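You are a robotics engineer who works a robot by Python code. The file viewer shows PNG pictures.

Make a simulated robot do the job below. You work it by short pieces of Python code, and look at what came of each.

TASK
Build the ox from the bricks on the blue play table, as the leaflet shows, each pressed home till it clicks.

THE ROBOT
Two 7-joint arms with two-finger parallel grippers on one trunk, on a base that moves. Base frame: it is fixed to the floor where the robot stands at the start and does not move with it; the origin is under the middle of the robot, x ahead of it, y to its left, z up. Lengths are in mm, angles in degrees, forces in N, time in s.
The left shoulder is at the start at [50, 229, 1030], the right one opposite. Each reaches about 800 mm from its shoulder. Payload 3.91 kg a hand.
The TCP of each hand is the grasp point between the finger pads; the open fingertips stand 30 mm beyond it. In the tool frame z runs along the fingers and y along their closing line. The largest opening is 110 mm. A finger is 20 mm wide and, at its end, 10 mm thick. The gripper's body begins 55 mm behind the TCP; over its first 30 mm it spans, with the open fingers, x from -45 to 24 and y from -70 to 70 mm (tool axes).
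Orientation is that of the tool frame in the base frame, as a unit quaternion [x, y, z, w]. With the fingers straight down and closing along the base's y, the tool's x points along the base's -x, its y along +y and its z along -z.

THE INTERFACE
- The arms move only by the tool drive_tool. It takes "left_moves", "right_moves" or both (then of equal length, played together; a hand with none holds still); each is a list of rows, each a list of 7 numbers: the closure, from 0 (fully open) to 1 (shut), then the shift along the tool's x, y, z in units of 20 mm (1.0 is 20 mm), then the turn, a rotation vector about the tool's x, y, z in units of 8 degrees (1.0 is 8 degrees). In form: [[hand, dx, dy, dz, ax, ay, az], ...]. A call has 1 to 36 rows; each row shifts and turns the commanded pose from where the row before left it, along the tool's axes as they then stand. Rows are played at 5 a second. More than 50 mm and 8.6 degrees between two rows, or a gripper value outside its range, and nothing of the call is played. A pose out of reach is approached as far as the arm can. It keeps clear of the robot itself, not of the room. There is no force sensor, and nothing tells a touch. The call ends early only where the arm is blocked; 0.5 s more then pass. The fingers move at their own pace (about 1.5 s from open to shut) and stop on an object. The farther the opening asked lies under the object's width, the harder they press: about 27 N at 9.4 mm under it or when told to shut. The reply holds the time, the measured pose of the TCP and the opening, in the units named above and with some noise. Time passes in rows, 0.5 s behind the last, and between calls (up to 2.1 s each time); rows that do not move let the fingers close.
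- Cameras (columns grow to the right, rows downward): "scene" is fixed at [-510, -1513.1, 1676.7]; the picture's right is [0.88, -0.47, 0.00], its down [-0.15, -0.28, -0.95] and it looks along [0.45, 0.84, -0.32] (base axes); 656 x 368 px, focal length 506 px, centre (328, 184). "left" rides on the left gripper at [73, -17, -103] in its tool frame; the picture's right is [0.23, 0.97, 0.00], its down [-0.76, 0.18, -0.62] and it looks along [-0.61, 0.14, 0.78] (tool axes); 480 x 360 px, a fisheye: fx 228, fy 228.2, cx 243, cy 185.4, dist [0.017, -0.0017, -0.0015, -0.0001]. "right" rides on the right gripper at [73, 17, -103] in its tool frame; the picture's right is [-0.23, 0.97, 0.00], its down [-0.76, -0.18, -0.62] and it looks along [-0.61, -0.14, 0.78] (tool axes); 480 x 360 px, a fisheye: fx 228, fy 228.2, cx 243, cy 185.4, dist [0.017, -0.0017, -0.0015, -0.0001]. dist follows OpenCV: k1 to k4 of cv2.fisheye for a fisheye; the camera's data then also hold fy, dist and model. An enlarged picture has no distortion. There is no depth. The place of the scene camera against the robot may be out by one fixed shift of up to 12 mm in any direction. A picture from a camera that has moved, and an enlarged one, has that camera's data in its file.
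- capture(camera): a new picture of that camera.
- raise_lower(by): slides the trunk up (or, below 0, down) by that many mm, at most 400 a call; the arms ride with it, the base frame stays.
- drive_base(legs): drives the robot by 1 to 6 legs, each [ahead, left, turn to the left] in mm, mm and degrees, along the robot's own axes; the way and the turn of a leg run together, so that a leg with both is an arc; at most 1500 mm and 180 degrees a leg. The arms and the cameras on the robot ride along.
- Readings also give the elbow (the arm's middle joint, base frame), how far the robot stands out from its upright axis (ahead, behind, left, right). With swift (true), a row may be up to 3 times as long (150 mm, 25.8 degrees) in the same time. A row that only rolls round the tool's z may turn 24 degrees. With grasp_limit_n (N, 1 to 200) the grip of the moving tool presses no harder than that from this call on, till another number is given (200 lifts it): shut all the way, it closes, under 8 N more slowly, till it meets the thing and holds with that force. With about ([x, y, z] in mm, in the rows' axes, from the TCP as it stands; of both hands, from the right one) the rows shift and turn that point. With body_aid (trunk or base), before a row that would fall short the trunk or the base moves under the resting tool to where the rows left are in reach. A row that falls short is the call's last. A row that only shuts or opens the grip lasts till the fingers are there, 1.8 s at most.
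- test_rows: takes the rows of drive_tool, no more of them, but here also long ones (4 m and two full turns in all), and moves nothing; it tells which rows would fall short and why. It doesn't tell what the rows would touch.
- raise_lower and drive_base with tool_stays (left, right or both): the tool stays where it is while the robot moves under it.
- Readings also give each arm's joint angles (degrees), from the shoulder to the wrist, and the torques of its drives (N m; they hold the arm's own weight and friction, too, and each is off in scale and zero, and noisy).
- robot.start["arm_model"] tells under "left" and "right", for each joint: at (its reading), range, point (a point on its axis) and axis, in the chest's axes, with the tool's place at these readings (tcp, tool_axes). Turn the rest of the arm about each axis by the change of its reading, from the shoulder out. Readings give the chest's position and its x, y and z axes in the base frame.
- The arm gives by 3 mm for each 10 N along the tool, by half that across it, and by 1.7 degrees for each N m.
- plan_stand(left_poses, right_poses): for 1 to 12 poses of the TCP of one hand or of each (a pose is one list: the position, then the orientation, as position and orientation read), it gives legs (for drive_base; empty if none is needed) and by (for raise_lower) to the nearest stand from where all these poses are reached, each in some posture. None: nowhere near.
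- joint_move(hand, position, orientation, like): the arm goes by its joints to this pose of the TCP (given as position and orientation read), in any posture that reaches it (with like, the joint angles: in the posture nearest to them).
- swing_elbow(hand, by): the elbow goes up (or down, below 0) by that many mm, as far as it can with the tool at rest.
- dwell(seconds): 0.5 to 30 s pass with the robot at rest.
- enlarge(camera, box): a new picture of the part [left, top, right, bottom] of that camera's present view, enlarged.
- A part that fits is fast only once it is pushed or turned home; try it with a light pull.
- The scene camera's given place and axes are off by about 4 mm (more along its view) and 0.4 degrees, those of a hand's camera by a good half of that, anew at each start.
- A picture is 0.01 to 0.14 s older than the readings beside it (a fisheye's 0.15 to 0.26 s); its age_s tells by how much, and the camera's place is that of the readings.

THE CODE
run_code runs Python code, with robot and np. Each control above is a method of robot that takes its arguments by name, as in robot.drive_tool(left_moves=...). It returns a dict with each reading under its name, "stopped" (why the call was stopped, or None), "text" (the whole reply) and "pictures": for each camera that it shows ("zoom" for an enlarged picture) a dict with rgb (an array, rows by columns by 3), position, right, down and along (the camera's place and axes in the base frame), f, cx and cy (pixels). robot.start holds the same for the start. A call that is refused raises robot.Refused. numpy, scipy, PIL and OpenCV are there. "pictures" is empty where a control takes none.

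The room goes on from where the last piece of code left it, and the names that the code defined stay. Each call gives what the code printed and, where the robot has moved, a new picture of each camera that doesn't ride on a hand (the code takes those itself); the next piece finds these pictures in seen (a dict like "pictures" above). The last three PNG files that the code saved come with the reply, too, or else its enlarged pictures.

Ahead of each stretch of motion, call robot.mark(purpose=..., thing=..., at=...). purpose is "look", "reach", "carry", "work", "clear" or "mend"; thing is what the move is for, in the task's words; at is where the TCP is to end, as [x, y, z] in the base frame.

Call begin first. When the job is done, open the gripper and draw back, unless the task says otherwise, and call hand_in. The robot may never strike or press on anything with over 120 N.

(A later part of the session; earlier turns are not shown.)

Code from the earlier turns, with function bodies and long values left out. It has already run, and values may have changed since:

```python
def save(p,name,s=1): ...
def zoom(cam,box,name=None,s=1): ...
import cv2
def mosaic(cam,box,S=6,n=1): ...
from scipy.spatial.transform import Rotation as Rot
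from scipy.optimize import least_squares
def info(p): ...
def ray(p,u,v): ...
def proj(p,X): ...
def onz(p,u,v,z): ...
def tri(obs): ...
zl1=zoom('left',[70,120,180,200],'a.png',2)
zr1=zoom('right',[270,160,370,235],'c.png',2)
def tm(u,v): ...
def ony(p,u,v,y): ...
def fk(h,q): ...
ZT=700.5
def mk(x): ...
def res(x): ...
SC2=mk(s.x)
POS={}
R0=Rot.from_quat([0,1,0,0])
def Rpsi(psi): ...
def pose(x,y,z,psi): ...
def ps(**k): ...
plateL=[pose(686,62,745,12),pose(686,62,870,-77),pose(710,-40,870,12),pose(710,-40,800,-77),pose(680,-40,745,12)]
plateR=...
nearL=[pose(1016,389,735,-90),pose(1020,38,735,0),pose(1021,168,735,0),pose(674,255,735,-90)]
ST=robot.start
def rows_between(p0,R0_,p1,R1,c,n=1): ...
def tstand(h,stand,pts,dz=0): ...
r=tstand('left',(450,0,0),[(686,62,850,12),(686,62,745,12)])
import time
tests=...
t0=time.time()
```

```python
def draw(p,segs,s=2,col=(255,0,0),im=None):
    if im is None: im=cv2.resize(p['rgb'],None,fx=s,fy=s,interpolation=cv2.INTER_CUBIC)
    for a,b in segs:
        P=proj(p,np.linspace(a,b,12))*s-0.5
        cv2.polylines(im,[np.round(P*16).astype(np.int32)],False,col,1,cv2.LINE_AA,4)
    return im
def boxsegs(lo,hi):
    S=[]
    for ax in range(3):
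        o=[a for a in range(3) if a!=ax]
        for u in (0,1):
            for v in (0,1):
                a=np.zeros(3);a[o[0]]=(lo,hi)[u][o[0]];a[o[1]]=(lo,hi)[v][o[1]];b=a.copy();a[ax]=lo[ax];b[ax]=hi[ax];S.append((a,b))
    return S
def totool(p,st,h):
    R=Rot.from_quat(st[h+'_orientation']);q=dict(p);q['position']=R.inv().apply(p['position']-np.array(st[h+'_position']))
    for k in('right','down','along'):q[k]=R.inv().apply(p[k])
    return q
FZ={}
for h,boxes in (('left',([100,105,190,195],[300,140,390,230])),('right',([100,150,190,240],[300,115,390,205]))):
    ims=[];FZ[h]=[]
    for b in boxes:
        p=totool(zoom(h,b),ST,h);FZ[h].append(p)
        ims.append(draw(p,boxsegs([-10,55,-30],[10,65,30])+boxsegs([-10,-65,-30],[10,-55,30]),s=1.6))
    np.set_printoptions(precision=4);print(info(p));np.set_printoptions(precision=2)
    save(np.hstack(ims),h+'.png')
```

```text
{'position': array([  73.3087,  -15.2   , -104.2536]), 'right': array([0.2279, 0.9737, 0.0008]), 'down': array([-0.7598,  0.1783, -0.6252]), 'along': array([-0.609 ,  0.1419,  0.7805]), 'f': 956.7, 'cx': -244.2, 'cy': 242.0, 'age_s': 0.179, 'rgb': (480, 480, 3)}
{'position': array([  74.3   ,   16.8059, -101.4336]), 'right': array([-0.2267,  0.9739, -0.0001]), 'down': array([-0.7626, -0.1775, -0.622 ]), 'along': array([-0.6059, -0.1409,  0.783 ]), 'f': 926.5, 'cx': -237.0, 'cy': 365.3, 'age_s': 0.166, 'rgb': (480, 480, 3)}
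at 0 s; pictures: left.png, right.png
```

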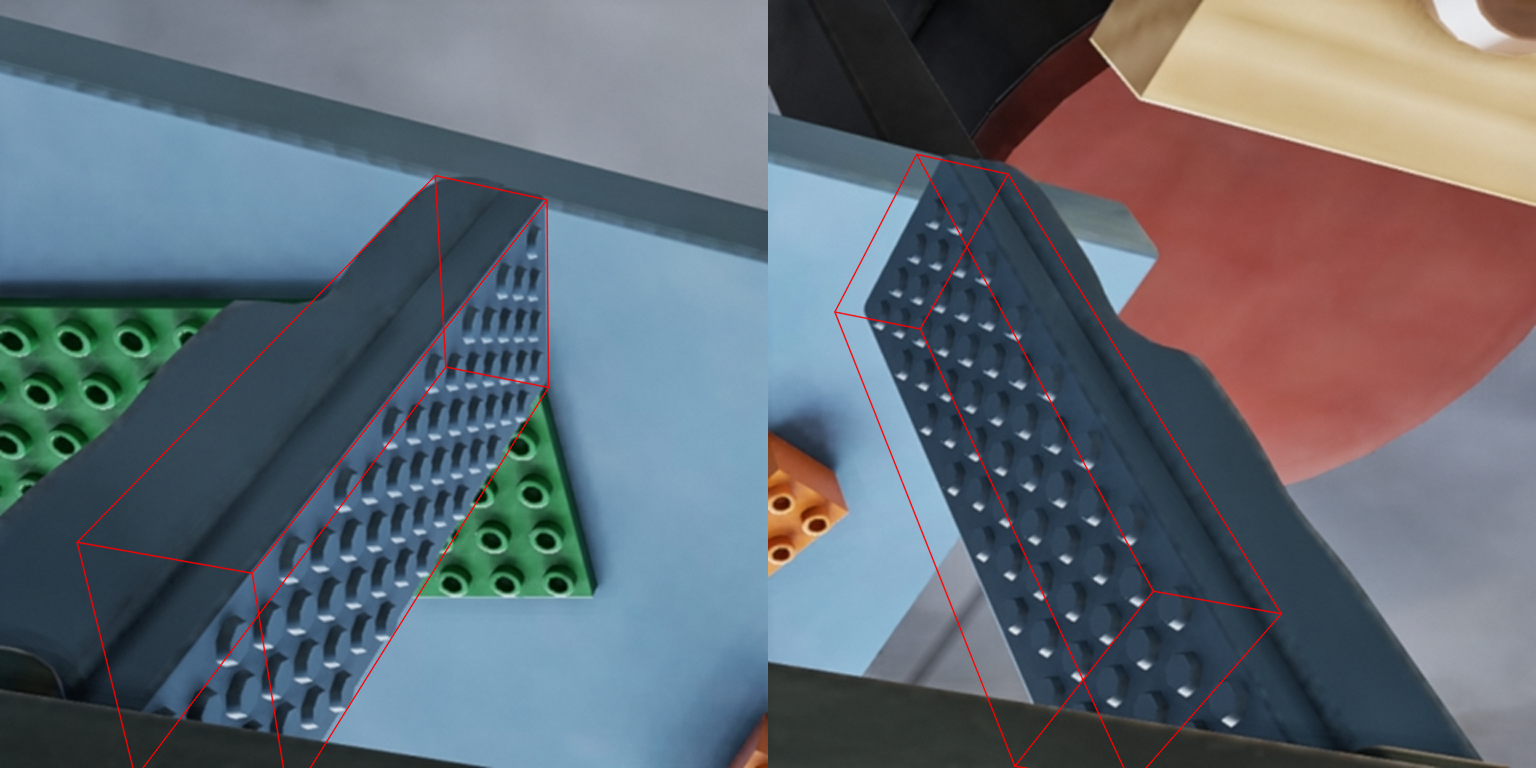

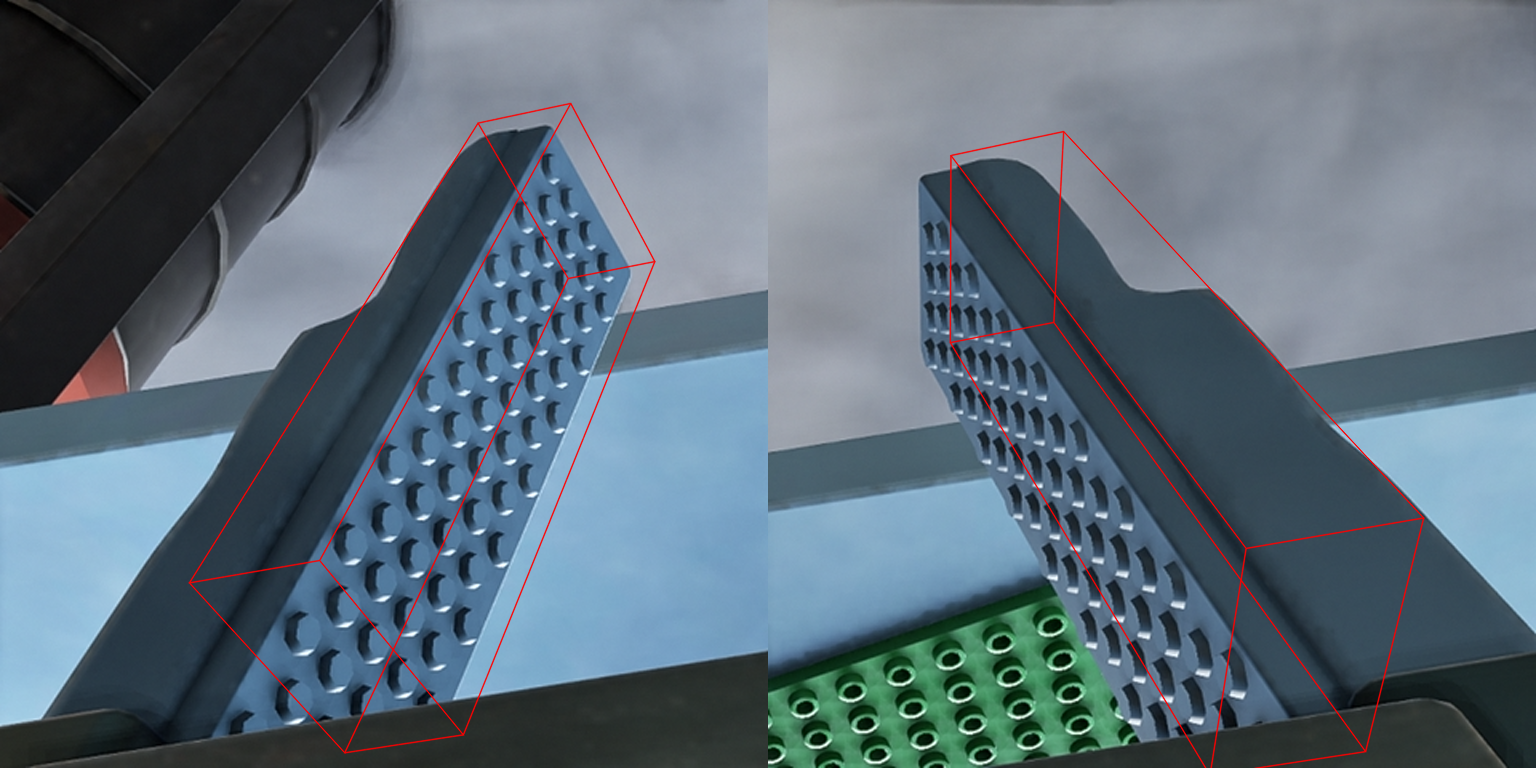

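```python
obsF={'left':[(0,(547,201),(10,-55,30)),(0,(547,388),(-10,-55,30)),(1,(176,157),(10,55,30)),(1,(96,312),(-10,55,30))],
'right':[(0,(550,125),(10,-55,30)),(0,(631,274),(-10,-55,30)),(1,(151,177),(10,55,30)),(1,(152,358),(-10,55,30))]}
linF={'left':[(0,(147,708),(10,-55)),(0,(420,590),(-10,-55)),(1,(265,703),(-10,55))],'right':[(0,(213,737),(10,-55)),(0,(454,697),(-10,-55)),(1,(520,715),(10,55)),(1,(372,742),(-10,55))]}
def adj(p,x):
    q=dict(p);R=Rot.from_rotvec(np.radians(x[3:6]));q['position']=p['position']+x[:3]
    for k in('right','down','along'):q[k]=R.apply(p[k])
    return q
for h in obsF:
    def res(x):
        r=[]
        for i,uv,X in obsF[h]: r+=list(proj(adj(FZ[h][i],x),X)[0]-np.array(uv)/1.6)
        for i,uv,(a,b) in linF[h]:
            P=proj(adj(FZ[h][i],x),[[a,b,30],[a,b,-30]]);d=P[1]-P[0];d/=np.linalg.norm(d);e=np.array(uv)/1.6-P[0];r.append(d[0]*e[1]-d[1]*e[0])
        return np.r_[np.array(r)/1.5,x[:3]/4,x[3:]/0.3]
    s=least_squares(res,np.zeros(6));print(h,s.x,s.fun,adj(FZ[h][0],s.x)['position'])
```

```text
left [-2.77 -1.76  3.54 -0.36  0.23  0.13] [-0.48 -1.73  0.24  1.16  1.39 -1.71 -0.94  1.27 -0.49  1.85 -1.3  -0.69 -0.44  0.89 -1.19  0.77  0.43] [  70.54  -16.96 -100.71]
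right [ 1.78  2.61  0.47 -0.13 -0.24 -0.03] [-0.92 -1.51  0.91  1.23 -0.1  -0.58  0.18  0.56 -1.66  2.84  0.96 -1.98  0.45  0.65  0.12 -0.43 -0.79 -0.09] [  76.08   19.42 -100.96]
at 0 s; pictures: none, as the robot has not moved
```

```python
src_vis = r'''
import numpy as np, cv2
from scipy.spatial.transform import Rotation as Rot
from scipy.spatial import ConvexHull
from scipy.ndimage import map_coordinates
DIM=dict(HB=19.2,HP=6.4,cl=0.1,R=4.8,r=3.0,hs=4.0,RR=7.8,lip=3.4)
def T_(p=(0,0,0),R=None,yaw=None):
    T=np.eye(4);T[:3,3]=p
    if yaw is not None: R=Rot.from_euler('z',yaw,degrees=True)
    if R is not None: T[:3,:3]=R.as_matrix()
    return T
def ap(T,X): return np.asarray(X,float)@T[:3,:3].T+T[:3,3]
inv=np.linalg.inv
def yawof(T): return float(np.degrees(np.arctan2(T[1,0],T[0,0])))
def desc(T):
    e=Rot.from_matrix(T[:3,:3]).as_euler('xyz',degrees=True)
    return 'p=(%.2f %.2f %.2f) rpy=(%.2f %.2f %.2f)'%(*T[:3,3],*e)
def hull(V):
    V=np.array(V,float);E=np.unique(np.round(ConvexHull(V).equations,5),axis=0)
    c=V.mean(0);return (E,c,np.linalg.norm(V-c,axis=1).max())
def boxV(lo,hi): return [[x,y,z] for x in(lo[0],hi[0]) for y in(lo[1],hi[1]) for z in(lo[2],hi[2])]
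_cy={}
def cyl(x,y,z0,z1,R,n=16):
    k=(z0,z1,R,n)
    if k not in _cy:
        a=np.arange(n)*2*np.pi/n
        _cy[k]=hull([[R*np.cos(t),R*np.sin(t),z] for t in a for z in(z0,z1)])
    return tb(_cy[k],T_((x,y,0)))
def tb(b,T):
    E,c,r=b;n=E[:,:3]@T[:3,:3].T
    return (np.c_[n,E[:,3]-n@T[:3,3]],ap(T,c),r)
class M:
    def __init__(s): s.P=np.zeros((0,3));s.D=np.zeros((0,3));s.K=np.zeros(0,int);s.B=[];s.cyl=[];s.studs=[]
    def add(s,P,D,k): s.P=np.vstack([s.P,P]);s.D=np.vstack([s.D,D]);s.K=np.r_[s.K,np.full(len(P),k)]
    def line(s,a,b,k,step=1.5):
        a=np.array(a,float);b=np.array(b,float);L=np.linalg.norm(b-a);n=max(2,int((L-1.6)/step))
        t=np.linspace(0.8,L-0.8,n)/L;s.add(a+np.outer(t,b-a),np.tile((b-a)/L,(n,1)),k)
    def circ(s,x,y,z,R,k,n=20):
        t=(np.arange(n)+.5)*2*np.pi/n
        s.add(np.c_[x+R*np.cos(t),y+R*np.sin(t),np.full(n,z)],np.c_[-np.sin(t),np.cos(t),np.zeros(n)],k)
    def stud(s,x,y,z):
        d=DIM;s.circ(x,y,z+d['hs'],d['R'],1);s.circ(x,y,z+d['hs'],d['r'],2,16);s.circ(x,y,z,d['R'],3,16)
        s.B.append(cyl(x,y,z,z+d['hs'],d['R']));s.studs.append((x,y,z+d['hs']))
    def tr(s,T):
        m=M();m.P=ap(T,s.P);m.D=s.D@T[:3,:3].T;m.K=s.K.copy();m.B=[tb(b,T) for b in s.B]
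        m.cyl=[(ap(T,a),ap(T,b),R) for a,b,R in s.cyl];m.studs=[tuple(ap(T,a)) for a in s.studs];return m
    def __add__(s,o):
        m=M();m.P=np.vstack([s.P,o.P]);m.D=np.vstack([s.D,o.D]);m.K=np.r_[s.K,o.K];m.B=s.B+o.B;m.cyl=s.cyl+o.cyl;m.studs=s.studs+o.studs;return m
# edge kinds: 0 top edges, 1 stud outer, 2 stud inner, 3 stud base, 4 upright edges, 5 bottom edges
def piece(kind,a=1,b=1):
    d=DIM;m=M();X=a*8-d['cl'];Y=b*8-d['cl']
    H=d['HP'] if kind in('plate','tile','rplate') else d['HB']
    m.H=H
    if kind in('round','rplate'):
        m.circ(0,0,H,d['RR'],0,36);m.circ(0,0,0,d['RR'],5,36);m.B.append(cyl(0,0,0,H,d['RR'],24));m.stud(0,0,H)
        m.cyl.append((np.array([0,0,0.]),np.array([0,0,H]),d['RR']));return m
    prof=[(-X,0),(X,0),(X,H),(-X,H)] if kind!='slope' else [(-X,0),(X,0),(X,d['lip']),(0,H),(-X,H)]
    m.B.append(hull([[x,y,z] for x,z in prof for y in(-Y,Y)]))
    for i,(x,z) in enumerate(prof):
        m.line((x,-Y,z),(x,Y,z),5 if z==0 else 0)
        x2,z2=prof[(i+1)%len(prof)]
        for y in(-Y,Y): m.line((x,y,z),(x2,y,z2),5 if z==z2==0 else (4 if x==x2 else 0))
    if kind!='tile':
        for i in range(a if kind!='slope' else 1):
            for j in range(b): m.stud((i-(a-1)/2)*16,(j-(b-1)/2)*16,H)
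    return m
def visible(C,P,B,eps=0.12):
    vis=np.ones(len(P),bool);V=P-C;L=np.linalg.norm(V,axis=1);U=V/L[:,None]
    for E,c,r in B:
        t=U@(c-C);dd=np.sum((c-C)**2)-t*t
        idx=np.nonzero(vis&(dd<r*r)&(t-r<L))[0]
        if not len(idx): continue
        s0=E[:,:3]@C+E[:,3]+eps;den=U[idx]@E[:,:3].T
        den=np.where(np.abs(den)<1e-9,1e-9,den);tt=-s0/den
        lo=np.where(den<0,tt,-1e9).max(1);hi=np.where(den>0,tt,1e9).min(1)
        vis[idx[(np.maximum(lo,0)<np.minimum(hi,L[idx]))]]=False
    return vis
def pj(p,X):
    X=X-p['position'];z=X@p['along']
    return np.stack([p['cx']+p['f']*(X@p['right'])/z,p['cy']+p['f']*(X@p['down'])/z],-1)
def samples(p,m,T,occ=(),kinds=None,margin=4,pad=0.0):
    Ti=inv(T);C=ap(Ti,p['position']);P,D,K=m.P,m.D,m.K
    for a,b,R in m.cyl:
        ax=(b-a)/np.linalg.norm(b-a);v=C-a;v=v-ax*(v@ax);L=np.linalg.norm(v);v/=L;w=np.cross(ax,v);c=R/L
        for sg in(-1,1):
            o=R*(c*v+sg*np.sqrt(1-c*c)*w);n=int(np.linalg.norm(b-a)/1.0);t=np.linspace(.15,.9,n)
            P=np.vstack([P,a+o+np.outer(t,b-a)]);D=np.vstack([D,np.tile(ax,(n,1))]);K=np.r_[K,np.full(n,4)]
    W=ap(T,P);uv=pj(p,W);h,w=p['rgb'].shape[:2]
    ok=(uv[:,0]>margin)&(uv[:,0]<w-margin)&(uv[:,1]>margin)&(uv[:,1]<h-margin)&((W-p['position'])@p['along']>0)
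    if kinds is not None: ok&=np.isin(K,kinds)
    P,D,K,W=P[ok],D[ok],K[ok],W[ok]
    v=visible(C,P,m.B)
    if len(occ): v&=visible(p['position'],W,occ)
    if len(p.get('occ',())): v&=visible(p['position'],W,p['occ'])
    return P[v],D[v],K[v]
def feat(p,sig):
    c=p.setdefault('_c',{})
    if sig not in c:
        g=np.sqrt(p['rgb'].astype(np.float32)/255+0.01)*255
        g=cv2.GaussianBlur(g,(0,0),sig);gx=cv2.Sobel(g,-1,1,0)/8;gy=cv2.Sobel(g,-1,0,1)/8
        c[sig]=(g,np.stack([(gx*gx).sum(2),(gx*gy).sum(2),(gy*gy).sum(2)],-1))
    return c[sig]
def bil(im,uv):
    sh=uv.shape[:-1];uv=(uv.reshape(-1,2)-0.5).astype(np.float32);n=len(uv);k=-n%1000
    uv=np.vstack([uv,np.zeros((k,2),np.float32)]).reshape(-1,1000,2)
    return cv2.remap(im,uv[...,0],uv[...,1],cv2.INTER_LINEAR,borderMode=cv2.BORDER_REPLICATE).reshape(-1,im.shape[2])[:n].reshape(*sh,-1)
def normals(p,W,Dw):
    uv=pj(p,W);t=pj(p,W+0.1*Dw)-uv;t/=np.linalg.norm(t,axis=-1,keepdims=True)+1e-12
    return uv,np.stack([-t[...,1],t[...,0]],-1)
def search(p,m,T,rxy=8,step=1.0,yaws=(0,),occ=(),sig=None,kinds=(0,1,2,4,5),cap=12):
    best=(-1,None);g=np.arange(-rxy,rxy+1e-6,step);G=np.array([[x,y,0] for x in g for y in g])@T[:3,:3].T
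    if sig is None: sig=round(max(0.8,0.6*step*p['f']/np.linalg.norm(T[:3,3]-p['position'])),1)
    J=feat(p,sig)[1];cap=cap/sig
    for y in yaws:
        Ty=T@T_(yaw=y);P,D,K=samples(p,m,Ty,occ,kinds)
        if len(P)<10: continue
        s=max(1,len(P)//400);P=P[::s];D=D[::s]
        W=ap(Ty,P);_,n=normals(p,W,D@Ty[:3,:3].T);j=bil(J,pj(p,W[None]+G[:,None]))
        a=j[...,0]*n[:,0]**2+2*j[...,1]*n[:,0]*n[:,1]+j[...,2]*n[:,1]**2;b=j[...,0]+j[...,2]-a
        sc=(np.tanh(np.sqrt(np.maximum(a,0))/cap/2)-0.7*np.tanh(np.sqrt(np.maximum(b,0))/cap/2)).mean(1);i=sc.argmax()
        if sc[i]>best[0]: Tb=Ty.copy();Tb[:3,3]+=G[i];best=(sc[i],Tb)
    return best[1],best[0]
def match(p,P,D,T,Lmm,sig=1.0):
    W=ap(T,P);uv,n=normals(p,W,D@T[:3,:3].T);sc=p['f']/np.median((W-p['position'])@p['along'])
    L=max(2.0,Lmm*sc);s=np.arange(-np.ceil(L)-1,np.ceil(L)+1.01,0.5);g=feat(p,sig)[0];t=np.c_[n[:,1],-n[:,0]]
    pr=sum(bil(g,uv[:,None]+s[None,:,None]*n[:,None]+k*t[:,None]) for k in(-1,0,1))/3
    gr=np.linalg.norm(pr[:,2:]-pr[:,:-2],axis=2);s=s[1:-1]
    pk=np.zeros_like(gr);pk[:,1:-1]=np.where((gr[:,1:-1]>=gr[:,2:])&(gr[:,1:-1]>gr[:,:-2]),gr[:,1:-1],0)
    i=np.clip((pk*np.exp(-0.5*(s/(0.7*L))**2)).argmax(1),1,len(s)-2);r=np.arange(len(P))
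    a,b,c=gr[r,i-1],gr[r,i],gr[r,i+1];off=s[i]+0.25*np.clip((a-c)/np.minimum(a-2*b+c,-1e-6),-2,2)
    w=np.clip((pk[r,i]-1.2)/6,0,1)
    return uv+off[:,None]*n,n,w,sc,off
def pert(T,x,c):
    R=Rot.from_rotvec(np.radians(x[3:6])).as_matrix();A=np.eye(4);A[:3,:3]=R;A[:3,3]=c-R@c+x[:3];return A@T
def fit(views,m,T,sd=(5,5,5,1,1,5),occ=(),kinds=(0,1,2,4,5),Ls=(1.2,0.8,0.5,0.35,0.35),Tp=None,kw={1:1,2:1,0:1,3:.4,4:.7,5:.4}):
    # sd: prior about Tp (mm, deg; in the frame of the views)
    Tp=T.copy() if Tp is None else Tp;c=Tp[:3,3].copy();sd=np.maximum(np.array(sd,float),1e-4)
    x=np.r_[T[:3,3]-c,np.degrees(Rot.from_matrix(T[:3,:3]@Tp[:3,:3].T).as_rotvec())]
    for it,L in enumerate(Ls):
        Tc=pert(Tp,x,c)
        if it<2: S=[samples(p,m,Tc,occ,kinds) for p in views]
        Ms=[(p,P,K,match(p,P,D,Tc,L)) for p,(P,D,K) in zip(views,S) if len(P)>3]
        def rr(x):
            Tx=pert(Tp,x,c);return np.concatenate([((pj(p,ap(Tx,P))-q[0])*q[1]).sum(1) for p,P,K,q in Ms])
        w0=np.concatenate([q[2]*np.array([kw[k] for k in K]) for p,P,K,q in Ms]);sc=np.concatenate([np.full(len(P),q[3]) for p,P,K,q in Ms])
        for k in range(4):
            r=rr(x);Jm=np.stack([(rr(x+np.eye(6)[i]*0.01)-r)/0.01 for i in range(6)],1)
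            w=w0/(1+(r/np.maximum(0.6,0.4*L*sc))**2)/2.0**2
            Hs=Jm.T@(Jm*w[:,None])+np.diag(1/sd**2);x=x-np.linalg.solve(Hs,Jm.T@(w*r)+x/sd**2)
    r=rr(x)
    return pert(Tp,x,c),dict(n=len(r),good=round(float(((w0>0.2)&(np.abs(r)<np.maximum(0.8,0.2*sc))).mean()),2),rms=round(float(np.sqrt((w*(r/sc)**2).sum()/w.sum())),3),sd=np.sqrt(np.diag(inv(Hs))).round(2))
def overlay(p,items,s=2,occ=()):
    im=cv2.resize(p['rgb'],None,fx=s,fy=s,interpolation=cv2.INTER_CUBIC)
    for k,(m,T) in enumerate(items):
        o=list(occ)+[tb(b,T2) for k2,(m2,T2) in enumerate(items) if k2!=k for b in m2.B]
        P,D,K=samples(p,m,T,o,(0,1,2,4,5))
        for u in pj(p,ap(T,P))*s-0.5: cv2.circle(im,(int(u[0]*16),int(u[1]*16)),14,[(255,255,0),(255,0,255),(0,255,255)][k%3],-1,cv2.LINE_AA,4)
    return im
def gripB(gap,T=np.eye(4)):
    g=gap/2;B=[hull(boxV((-45,-72,-120),(26,72,-53)))]
    for s in(-1,1):
        B.append(hull(boxV((-11,s*(g-0.6),-60),(11,s*(g+11),30.8))));B.append(hull(boxV((-11,s*g,-60),(11,s*(g+17),10))))
    return [tb(b,T) for b in B]
'''
open('vis.py','w').write(src_vis);exec(src_vis)
def Tst(st,h): return T_(st[h+'_position'],Rot.from_quat(st[h+'_orientation']))
zA=zoom('left',[203,142,243,182]);zB=zoom('left',[240,152,280,192]);zC=zoom('left',[276,186,316,226])
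m48=piece('plate',8,4)
T48,s=search(zA,m48,T_((673.6,254.5,ZT),yaw=86),rxy=3,step=.5,yaws=(-1,0,1))
T48,q=fit([zA,zB],m48,T48,sd=(5,5,5,.3,.3,5));print(desc(T48),q)
m24=piece('brick',4,2)
TD,s=search(zC,m24,T_((741.5,396.4,ZT),yaw=-23),rxy=3,step=.5,yaws=(-2,0,2))
TD,q=fit([zC],m24,TD,sd=(5,5,5,.3,.3,5));print(desc(TD),q)
save(overlay(zA,[(m48,T48)]),'a.png');save(overlay(zC,[(m24,TD)]),'b.png')
```

```text
p=(674.27 254.70 700.33) rpy=(0.11 0.15 86.01) {'n': 2037, 'good': 0.69, 'rms': 0.138, 'sd': array([0.17, 0.05, 0.24, 0.1 , 0.1 , 0.06])}
p=(744.03 398.21 698.16) rpy=(-0.15 -0.10 -22.76) {'n': 497, 'good': 0.77, 'rms': 0.127, 'sd': array([0.72, 0.44, 0.78, 0.21, 0.2 , 0.21])}
at 0 s; pictures: a.png, b.png
```

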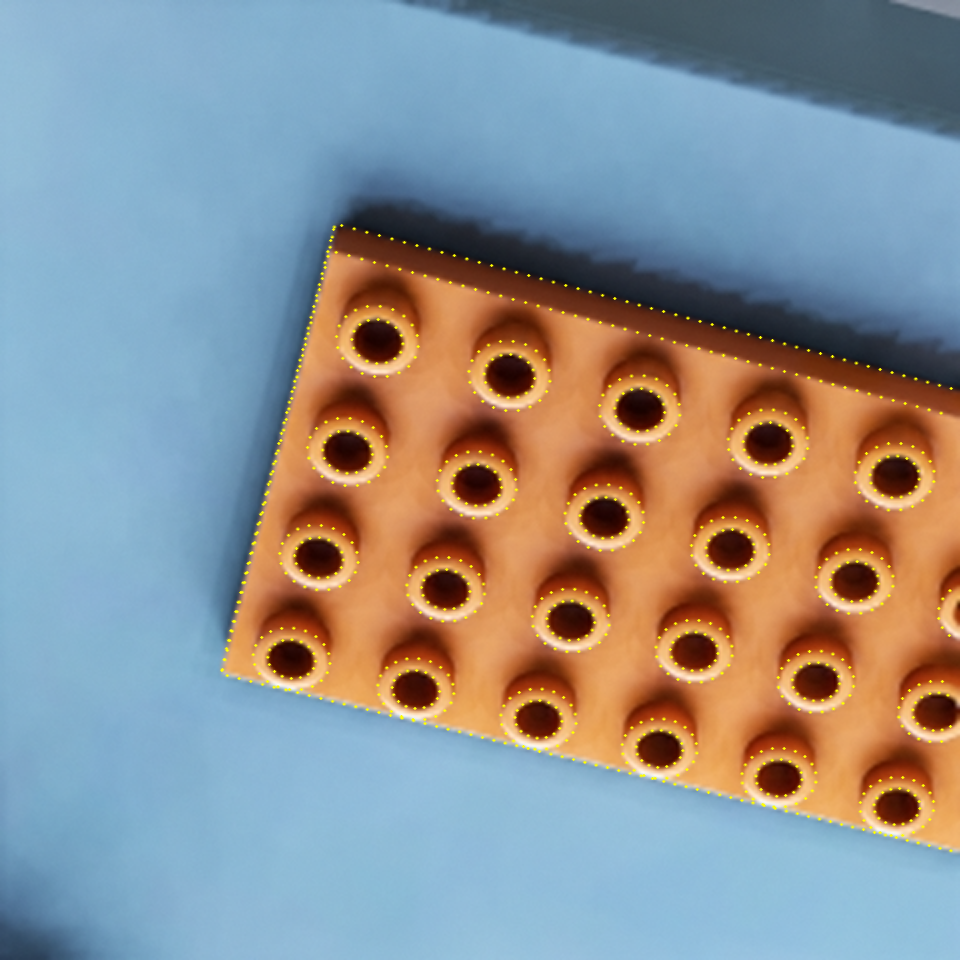

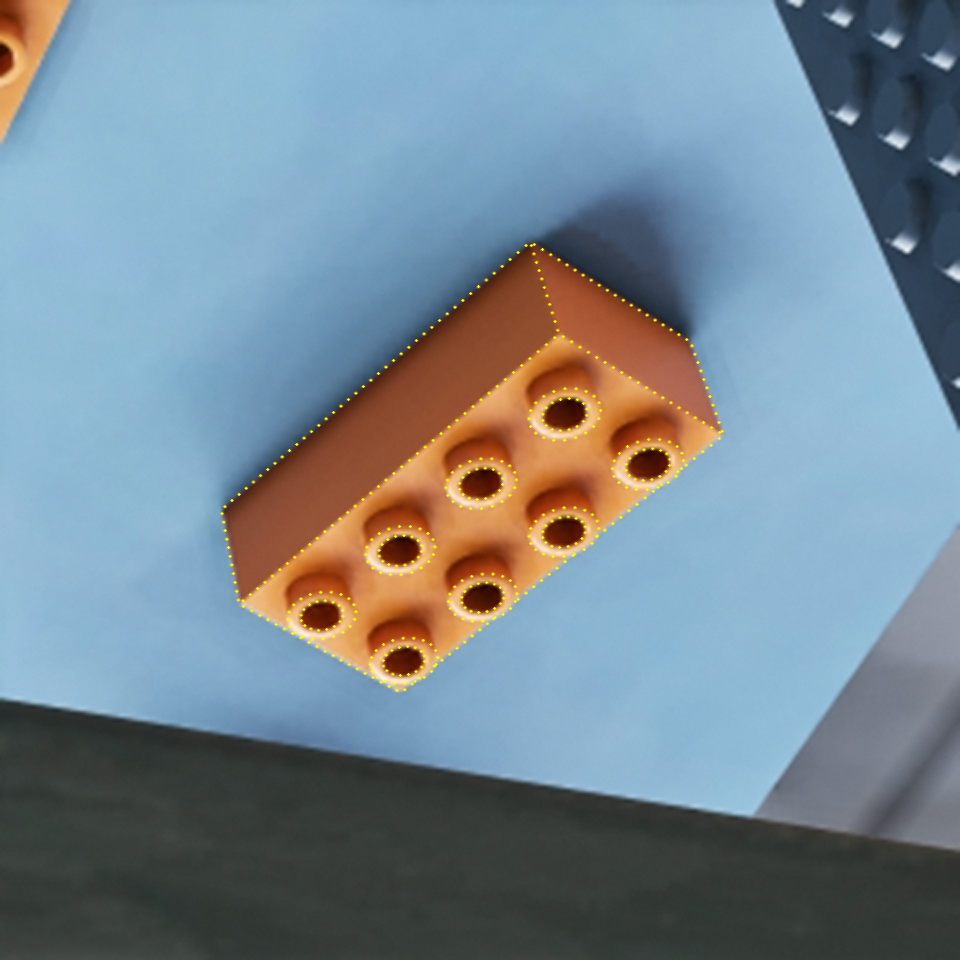

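```python
from scipy.spatial import cKDTree
def fitdims(sets,keys=('R','r','hs','HB','HP','cl'),kinds=(0,1,2,3,4,5)):
    # sets: (views,args,T,occ)
    rows=[];n=len(sets);A=[];b=[];W=[]
    for si,(views,args,T,occ) in enumerate(sets):
        m=piece(*args);dP=[]
        for k in keys:
            DIM[k]+=1e-3;m2=piece(*args);DIM[k]-=1e-3
            dP.append((m2.P-m.P)/1e-3 if len(m2.P)==len(m.P) else 0*m.P)
        for p in views:
            P,D,K=samples(p,m,T,occ,kinds);idx=cKDTree(m.P).query(P)[1];q=match(p,P,D,T,0.6)
            f=lambda P_,T_:((pj(p,ap(T_,P_))-q[0])*q[1]).sum(1)
            r=f(P,T);J=np.zeros((len(P),len(keys)+6*n))
            for i in range(len(keys)): J[:,i]=(f(P+0.01*dP[i][idx],T)-r)/0.01
            for i in range(6): J[:,len(keys)+6*si+i]=(f(P,pert(T,np.eye(6)[i]*.01,T[:3,3]))-r)/0.01
            A.append(J);b.append(r);W.append(q[2]/(1+(r/1.0)**2))
    A=np.vstack(A);b=np.concatenate(b);W=np.concatenate(W)
    Hs=A.T@(A*W[:,None])+np.eye(A.shape[1])*0.5
    x=-np.linalg.solve(Hs,A.T@(W*b));sd=np.sqrt(np.diag(inv(Hs)))
    return {k:(round(DIM[k]+x[i],2),round(sd[i],2)) for i,k in enumerate(keys)}
for it in range(3):
    d=fitdims([([zA,zB],('plate',8,4),T48,()),([zC],('brick',4,2),TD,())]);print(d)
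    for k in('R','r','hs','cl'): DIM[k]=float(d[k][0])
    T48,q=fit([zA,zB],piece('plate',8,4),T48,sd=(5,5,5,.3,.3,5));TD,q2=fit([zC],piece('brick',4,2),TD,sd=(5,5,5,.3,.3,5));print(desc(T48),q['rms'],desc(TD),q2['rms'])
```

```text
{'R': (np.float64(4.66), np.float64(0.01)), 'r': (np.float64(2.84), np.float64(0.01)), 'hs': (np.float64(4.32), np.float64(0.03)), 'HB': (np.float64(19.04), np.float64(0.1)), 'HP': (np.float64(6.07), np.float64(0.06)), 'cl': (np.float64(0.19), np.float64(0.02))}
p=(673.99 254.64 700.58) rpy=(-0.07 0.25 85.92) 0.067 p=(743.71 397.92 698.39) rpy=(-0.15 -0.28 -22.88) 0.086
{'R': (np.float64(4.64), np.float64(0.01)), 'r': (np.float64(2.83), np.float64(0.01)), 'hs': (np.float64(4.36), np.float64(0.03)), 'HB': (np.float64(19.01), np.float64(0.1)), 'HP': (np.float64(6.05), np.float64(0.07)), 'cl': (np.float64(0.21), np.float64(0.02))}
p=(673.98 254.63 700.57) rpy=(-0.11 0.26 85.91) 0.064 p=(743.73 397.90 698.38) rpy=(-0.12 -0.37 -22.93) 0.085
{'R': (np.float64(4.63), np.float64(0.01)), 'r': (np.float64(2.83), np.float64(0.01)), 'hs': (np.float64(4.36), np.float64(0.03)), 'HB': (np.float64(19.01), np.float64(0.1)), 'HP': (np.float64(6.06), np.float64(0.07)), 'cl': (np.float64(0.21), np.float64(0.02))}
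p=(673.99 254.63 700.57) rpy=(-0.12 0.27 85.91) 0.063 p=(743.81 397.94 698.31) rpy=(-0.10 -0.42 -22.97) 0.086
at 0 s; pictures: none, as the robot has not moved
```

```python
DIM.update(R=4.65,r=2.83,hs=4.4,cl=0.2)
mG=piece('plate',12,6)
for p,h in ((zl1,'left'),(zr1,'right')): p['occ']=gripB(110,Tst(ST,h))
# model frame: +x from tail to head (head toward base -y)
TG0=T_((700.2,-1.3,ZT),yaw=-77.5)
for p in (zl1,zr1):
    T,s=search(p,mG,TG0,rxy=3,step=.5,yaws=(-1,0,1));T,q=fit([p],mG,T,sd=(5,5,5,.3,.3,5));print(desc(T),q)
TG,q=fit([zl1],mG,search(zl1,mG,TG0,rxy=3,step=.5,yaws=(-1,0,1))[0],sd=(5,5,5,.3,.3,5))
KIND={'tile':('tile',4,2),'blkA':('brick',2,1),'blkB':('brick',2,1),'blkC':('brick',2,1),'blkD':('brick',2,1),'blue':('brick',4,2),'eyeA':('rplate',),'eyeB':('rplate',),'hornA':('round',),'hornB':('round',),
'orA':('brick',4,2),'orB':('brick',4,2),'orC':('brick',4,2),'orD':('brick',4,2),'orE':('brick',4,2),'or22':('brick',2,2),'wslope':('slope',2,2),'slope':('slope',2,4),'p48':('plate',8,4),'p24':('plate',4,2)}
def scz(X,w=100):
    u,v=proj(SC2,X)[0];h=w*368/656
    l=int(np.clip(u-w/2,0,656-w));t=int(np.clip(v-h/2,0,368-h))
    p=zoom('scene',[l,t,l+w,int(t+h)])
    for k in('position','right','down','along'):p[k]=SC2[k]
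    return p
def crop(im,p,X,r,s=2):
    u,v=(pj(p,np.array(X,float))*s).astype(int);im=cv2.copyMakeBorder(im,r,r,r,r,cv2.BORDER_CONSTANT);return im[v:v+2*r,u:u+2*r]
def tile(ims,n):
    ims=ims+[np.zeros_like(ims[0])]*(-len(ims)%n);return np.vstack([np.hstack(ims[i:i+n]) for i in range(0,len(ims),n)])
POS['orE']=np.array([847.,398,0]);PT={};ims=[]
for k in POS:
    if k=='orD': continue
    m=piece(*KIND[k]);X=np.r_[POS[k][:2],ZT];p=scz(X)
    ys=(0,) if KIND[k][0] in('round','rplate') else np.arange(-180 if 'slope' in k else -90,180 if 'slope' in k else 90,6)
    T,s=search(p,m,T_(X),rxy=14,step=2,yaws=ys);T,s=search(p,m,T,rxy=2,step=.5,yaws=(-4,-2,0,2,4) if len(ys)>1 else (0,))
    T,q=fit([p],m,T,sd=(5,5,.01,.01,.01,5 if len(ys)>1 else .01));PT[k]=T;print(k,desc(T),round(s,2),q['good'])
    ims.append(crop(overlay(p,[(m,T)]),p,X+[0,0,10],120))
PT['orD']=TD;PT['p48']=T48
save(tile(ims,6),'a.png')
```

```text
p=(699.14 -0.48 702.16) rpy=(0.05 -0.12 -77.10) {'n': 1016, 'good': 0.82, 'rms': 0.254, 'sd': array([0.38, 0.29, 0.53, 0.16, 0.2 , 0.13])}
p=(702.14 -1.25 698.10) rpy=(0.04 -0.01 -77.16) {'n': 447, 'good': 0.92, 'rms': 0.132, 'sd': array([1.12, 0.45, 1.16, 0.28, 0.29, 0.31])}
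tile p=(1015.09 386.72 700.50) rpy=(0.00 0.00 -5.50) 0.7 0.96
blkA p=(1096.49 336.98 700.50) rpy=(0.00 -0.00 -40.53) 0.53 0.68
blue p=(1086.46 185.71 700.50) rpy=(0.00 0.00 -88.09) 0.32 0.52
blkB p=(915.85 219.28 700.50) rpy=(-0.00 0.00 83.54) 0.51 0.69
eyeA p=(1020.83 169.29 700.50) rpy=(-0.00 0.00 0.00) 0.44 0.44
eyeB p=(1153.32 67.53 700.50) rpy=(-0.00 0.00 0.00) 0.46 0.68
orA p=(908.59 102.24 700.50) rpy=(-0.00 -0.00 52.19) 0.43 0.6
or22 p=(1021.72 39.28 700.50) rpy=(0.00 0.00 65.30) 0.44 0.76
hornA p=(845.03 5.39 700.50) rpy=(0.00 0.00 -0.00) 0.42 0.89
blkC p=(953.65 -64.71 700.50) rpy=(-0.00 0.00 -80.95) 0.54 0.7
orB p=(838.95 -170.49 700.50) rpy=(-0.00 0.00 -80.35) 0.51 0.8
hornB p=(755.36 -172.82 700.50) rpy=(0.00 0.00 0.00) 0.41 0.88
wslope p=(680.64 -215.01 700.50) rpy=(0.00 -0.00 60.64) 0.47 0.78
orC p=(813.65 -310.59 700.50) rpy=(0.00 -0.00 71.16) 0.51 0.79
blkD p=(795.90 -460.28 700.50) rpy=(0.00 0.00 -28.18) 0.57 0.71
slope p=(818.83 153.59 700.50) rpy=(-0.00 -0.00 -39.10) 0.25 0.36
orE p=(830.51 410.20 700.50) rpy=(-0.00 0.00 58.67) 0.14 0.24
at 0 s; pictures: a.png
```

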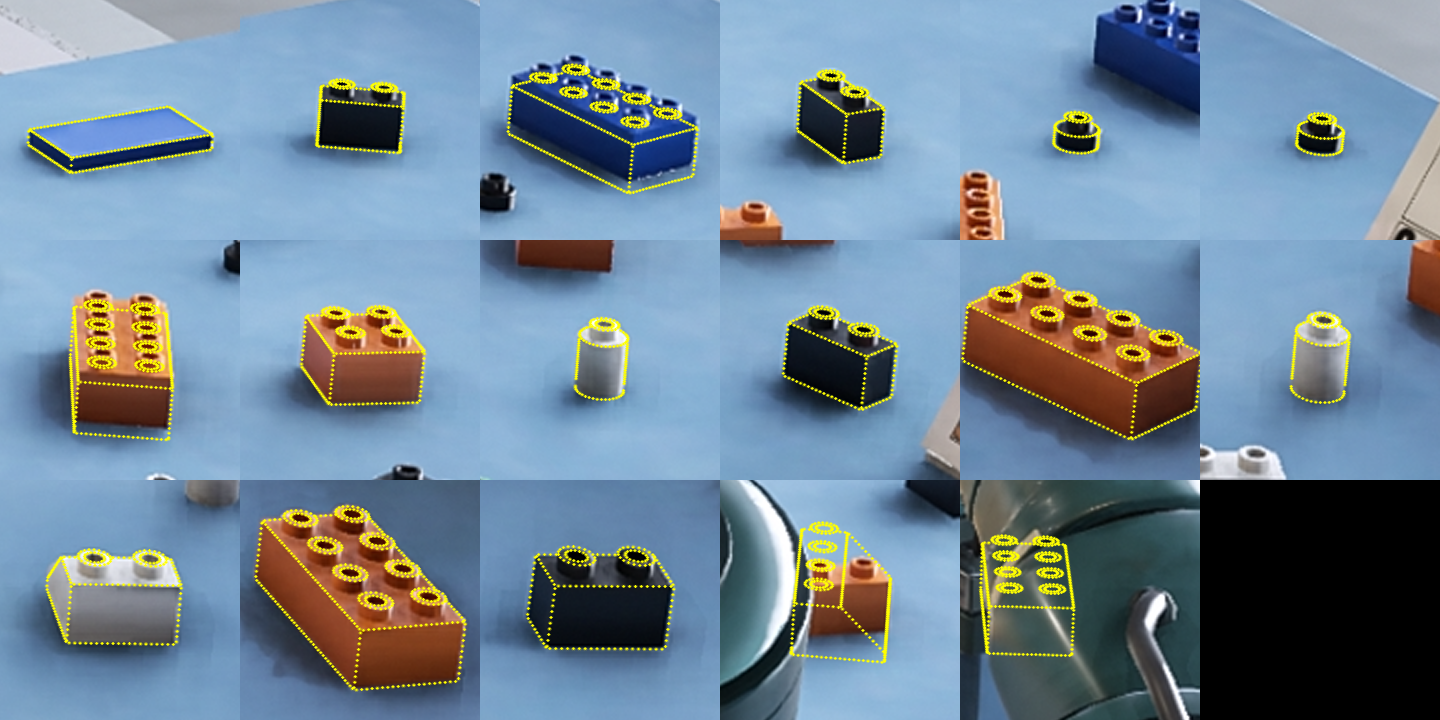

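```python
src_mot = r'''
def Tpsi(x,y,z,psi): return T_((x,y,z),Rpsi(psi))
def RT(T): return Rot.from_matrix(T[:3,:3])
def psiof(T): return (yawof(T)+360)%360-180
def upd(r):
    global ST
    if 'left_position' in r: ST=r;LOG.append({k:v for k,v in r.items() if k not in('pictures','text')})
    if r.get('stopped'): print('STOPPED:',r['stopped'])
    return r
def sync(h): CMD[h]=Tst(ST,h)
def curve(pts,blend=45):
    pts=[np.array(p,float) for p in pts];out=[pts[0]]
    for i in range(1,len(pts)-1):
        a,b,c=pts[i-1:i+2];la=np.linalg.norm(a-b);lc=np.linalg.norm(c-b)
        ra=min(blend,la*(0.75 if i==1 else 0.5));rc=min(blend*1.5,lc*(0.75 if i==len(pts)-2 else 0.5))
        A=b+(a-b)*ra/max(la,1e-6);C=b+(c-b)*rc/max(lc,1e-6)
        for t in np.linspace(0,1,12): out.append((1-t)**2*A+2*t*(1-t)*b+t*t*C)
    out.append(pts[-1]);out=np.array(out);s=np.r_[0,np.cumsum(np.linalg.norm(np.diff(out,axis=0),axis=1))]
    u=np.linspace(0,1,400);return np.stack([np.interp(u*s[-1],s,out[:,k]) for k in range(3)],1),s[-1]
def traj(h,T1,vias=(),gap=None,v=42,w=7.8,rot=(0,1),gr=(0,0.7),dyaw=None,n=None,blend=45,T0=None,ramp=1.5):
    T0=CMD[h] if T0 is None else T0
    P,L=curve([T0[:3,3],*vias,T1[:3,3]],blend);u=np.linspace(0,1,400)
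    dy=(yawof(T1)-yawof(T0)+180)%360-180 if dyaw is None else dyaw
    rv=((Rot.from_euler('z',dy,degrees=True)*RT(T0)).inv()*RT(T1)).as_rotvec()
    a=np.clip((u-rot[0])/(rot[1]-rot[0]),0,1);ang=abs(dy)+np.degrees(np.linalg.norm(rv))
    c=np.r_[0,np.cumsum(np.maximum(np.maximum(np.linalg.norm(np.diff(P,axis=0),axis=1)/v,np.diff(a)*ang/w),1e-9))]
    N=max(int(np.ceil(c[-1]+ramp)),n or 1)
    t=np.linspace(0,N,1001);vel=np.clip(np.minimum(t,N-t)/max(ramp,1e-3,min(N/3,N-c[-1])),1e-6,1);S=np.r_[0,np.cumsum((vel[1:]+vel[:-1])/2)];S*=c[-1]/S[-1]
    uu=np.interp(np.interp(np.arange(1,N+1),t,S),c,u);uu[-1]=1;out=[];g0=GAP[h];g1=g0 if gap is None else gap
    for x in uu:
        k=np.interp(x,u,a);R=Rot.from_euler('z',dy*k,degrees=True)*RT(T0)*Rot.from_rotvec(rv*k)
        out.append((T_([np.interp(x,u,P[:,i]) for i in range(3)],R),g0+(g1-g0)*np.clip((x-gr[0])/(gr[1]-gr[0]),0,1)))
    return out
def torows(h,seq):
    T=CMD[h];rows=[]
    for T1,g in seq:
        D=inv(T)@T1;rows.append([float(np.clip(1-g/110,0,1))]+[float(x) for x in np.r_[D[:3,3]/20,np.degrees(RT(D).as_rotvec())/8]]);T=T1
    return rows
def test(**seqs):
    n=max(len(s) for s in seqs.values())
    return robot.test_rows(**{h+'_moves':torows(h,s+[s[-1]]*(n-len(s))) for h,s in seqs.items()})['text']
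def play(check=True,opts={},**seqs):
    n=max(len(s) for s in seqs.values());seqs={h:s+[s[-1]]*(n-len(s)) for h,s in seqs.items()}
    if check:
        t=test(**seqs)
        if 'every row is in reach' not in t: raise RuntimeError(t)
    r=upd(robot.drive_tool(**{h+'_moves':torows(h,s) for h,s in seqs.items()},**opts))
    for h,s in seqs.items():
        CMD[h],GAP[h]=s[-1];show(h)
    if len(r['text'].split('time:')[0].strip()): print('TEXT',r['text'].split('time:')[0])
    return r
def show(h):
    T=Tst(ST,h);e=T[:3,3]-CMD[h][:3,3];er=np.degrees((RT(T)*RT(CMD[h]).inv()).as_rotvec())
    print('%s t=%.1f at %s psi %.1f err %s %s gap %.1f q %s'%(h,ST['time'],T[:3,3].round(1),psiof(T),e.round(1),er.round(2),ST[h+'_finger_gap'],np.round(ST[h+'_joint angles']).astype(int)))
def mark(p,thing,T): robot.mark(purpose=p,thing=thing,at=[round(float(x),1) for x in (T[:3,3] if np.ndim(T)==2 else T)])
def up(T,dz):
    T=T.copy();T[2,3]+=dz;return T
'''
open('mot.py','w').write(src_mot);exec(src_mot)
LOG=[];CMD={'left':Tpsi(497.8,215.8,973.7,0),'right':Tpsi(391.9,-140.7,963.6,0)};GAP={'left':110,'right':110}
tests={'L tail12':('left',[(686,62,850,13),(663,57,738,13)]),
'L tail-77':('left',[(686,62,870,-77),(686,62,790,-77)]),
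'L head12':('left',[(700,-30,880,12),(682,-36,745,12)]),
'L head-77':('left',[(706,-30,880,-77),(682,-36,800,-77)]),
'L p48':('left',[(674,255,830,-94),(674,255,732,-94)]),
'L blkB':('left',[(916,219,830,-6),(916,219,738,-6)]),
'R tail':('right',[(686,62,850,12),(663,57,745,12)]),
'R head':('right',[(700,-30,880,12),(682,-36,745,12)]),
'R head-77':('right',[(700,-60,880,-77),(712,-62,800,-77)]),
'R blkC':('right',[(953,-66,820,9),(953,-66,738,9)]),
'R blkD':('right',[(796,-460,820,-28),(796,-460,738,-28)]),
'R wsl':('right',[(677,-222,820,-120),(677,-222,735,-120)]),
}
for stand in ((360,0,0),(380,0,0)):
    print(stand)
    for k,(h,pts) in tests.items():
        t=tstand(h,stand,pts)['text']
        if 'every row' not in t: print('  ',k,t[27:250])
for stand in ((470,60,0),(460,40,0),(450,30,-5)):
    print(stand,tstand('left',stand,[(1096,337,800,49),(1096,337,738,49)])['text'])
```

```text
(360, 0, 0)
(380, 0, 0)
(470, 60, 0) every row is in reach
(460, 40, 0) every row is in reach
(450, 30, -5) every row is in reach
at 0 s; pictures: scene
```

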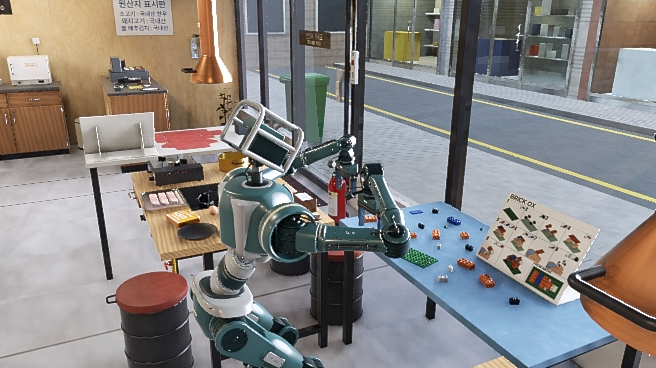

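```python
mark('reach','black 1x2 brick (leg)',[963,256,974])
r=upd(robot.drive_base(legs=[[465,40,0]]));print(r['text'])
```

```text
time: 3.0
left_position: [956.2, 251.5, 974.1]
left_orientation: [0.004, 1.0, 0.0, 0.001]
left_finger_gap: 110.0
left_joint angles: [89.5, 38.4, -64.5, 87.7, 88.5, -115.2, 48.9]
left_joint torques: [9.47, 0.79, 5.78, 0.08, 0.01, -0.02, -0.01]
left_elbow: [763.7, 444.7, 1038.9]
right_position: [847.7, -104.4, 963.5]
right_orientation: [0.003, 1.0, 0.001, 0.0]
right_finger_gap: 109.9
right_joint angles: [87.4, 36.9, -62.9, 112.1, -81.9, 114.2, -103.6]
right_joint torques: [14.46, 0.46, 8.69, -0.31, 0.0, 0.09, -0.03]
right_elbow: [763.1, -363.8, 1026.9]
trunk travel left (down, up): [-250.0, 253.0]
robot x, y, heading: [455.8, 36.6, -0.2]
stands out: [546.0, 295.0, 480.0, 470.0]
chest position: [457.1, 38.1, 1029.0]
chest axes: [[1.0, -0.006, -0.0002], [0.006, 1.0, 0.0], [0.0002, 0.0, 1.0]]
at 3 s; pictures: scene
```

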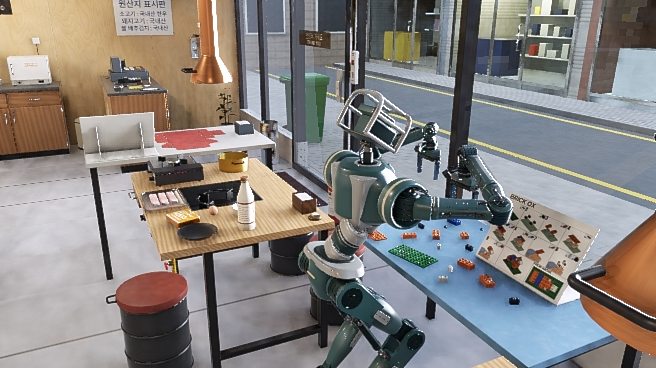

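```python
TM=mosaic('scene',[345,195,525,315],S=8,n=1)
save(TM,'a.png')
pl=robot.capture(camera='left')['pictures']['left'];pr=robot.capture(camera='right')['pictures']['right']
save(np.vstack([pl['rgb'][:260],pr['rgb'][:260]]),'b.png',2.2)
np.set_printoptions(precision=4)
for h,p in (('left',pl),('right',pr)): print(info(totool(p,ST,h)))
np.set_printoptions(precision=2)
```

```text
{'position': array([  72.2653,  -16.2795, -103.4449]), 'right': array([ 0.2299,  0.9732, -0.0005]), 'down': array([-0.7632,  0.18  , -0.6206]), 'along': array([-0.6038,  0.1431,  0.7842]), 'f': 228.0, 'cx': 243.0, 'cy': 185.4, 'fy': 228.2, 'dist': array([ 0.017 , -0.0017, -0.0015, -0.0001]), 'model': 'fisheye', 'age_s': 0.168, 'rgb': (360, 480, 3)}
{'position': array([  71.2091,   18.0752, -101.0636]), 'right': array([-0.2255,  0.9742, -0.0008]), 'down': array([-0.7628, -0.177 , -0.6221]), 'along': array([-0.6062, -0.1396,  0.7829]), 'f': 228.0, 'cx': 243.0, 'cy': 185.4, 'fy': 228.2, 'dist': array([ 0.017 , -0.0017, -0.0015, -0.0001]), 'model': 'fisheye', 'age_s': 0.187, 'rgb': (360, 480, 3)}
at 3 s; pictures: a.png, b.png
```

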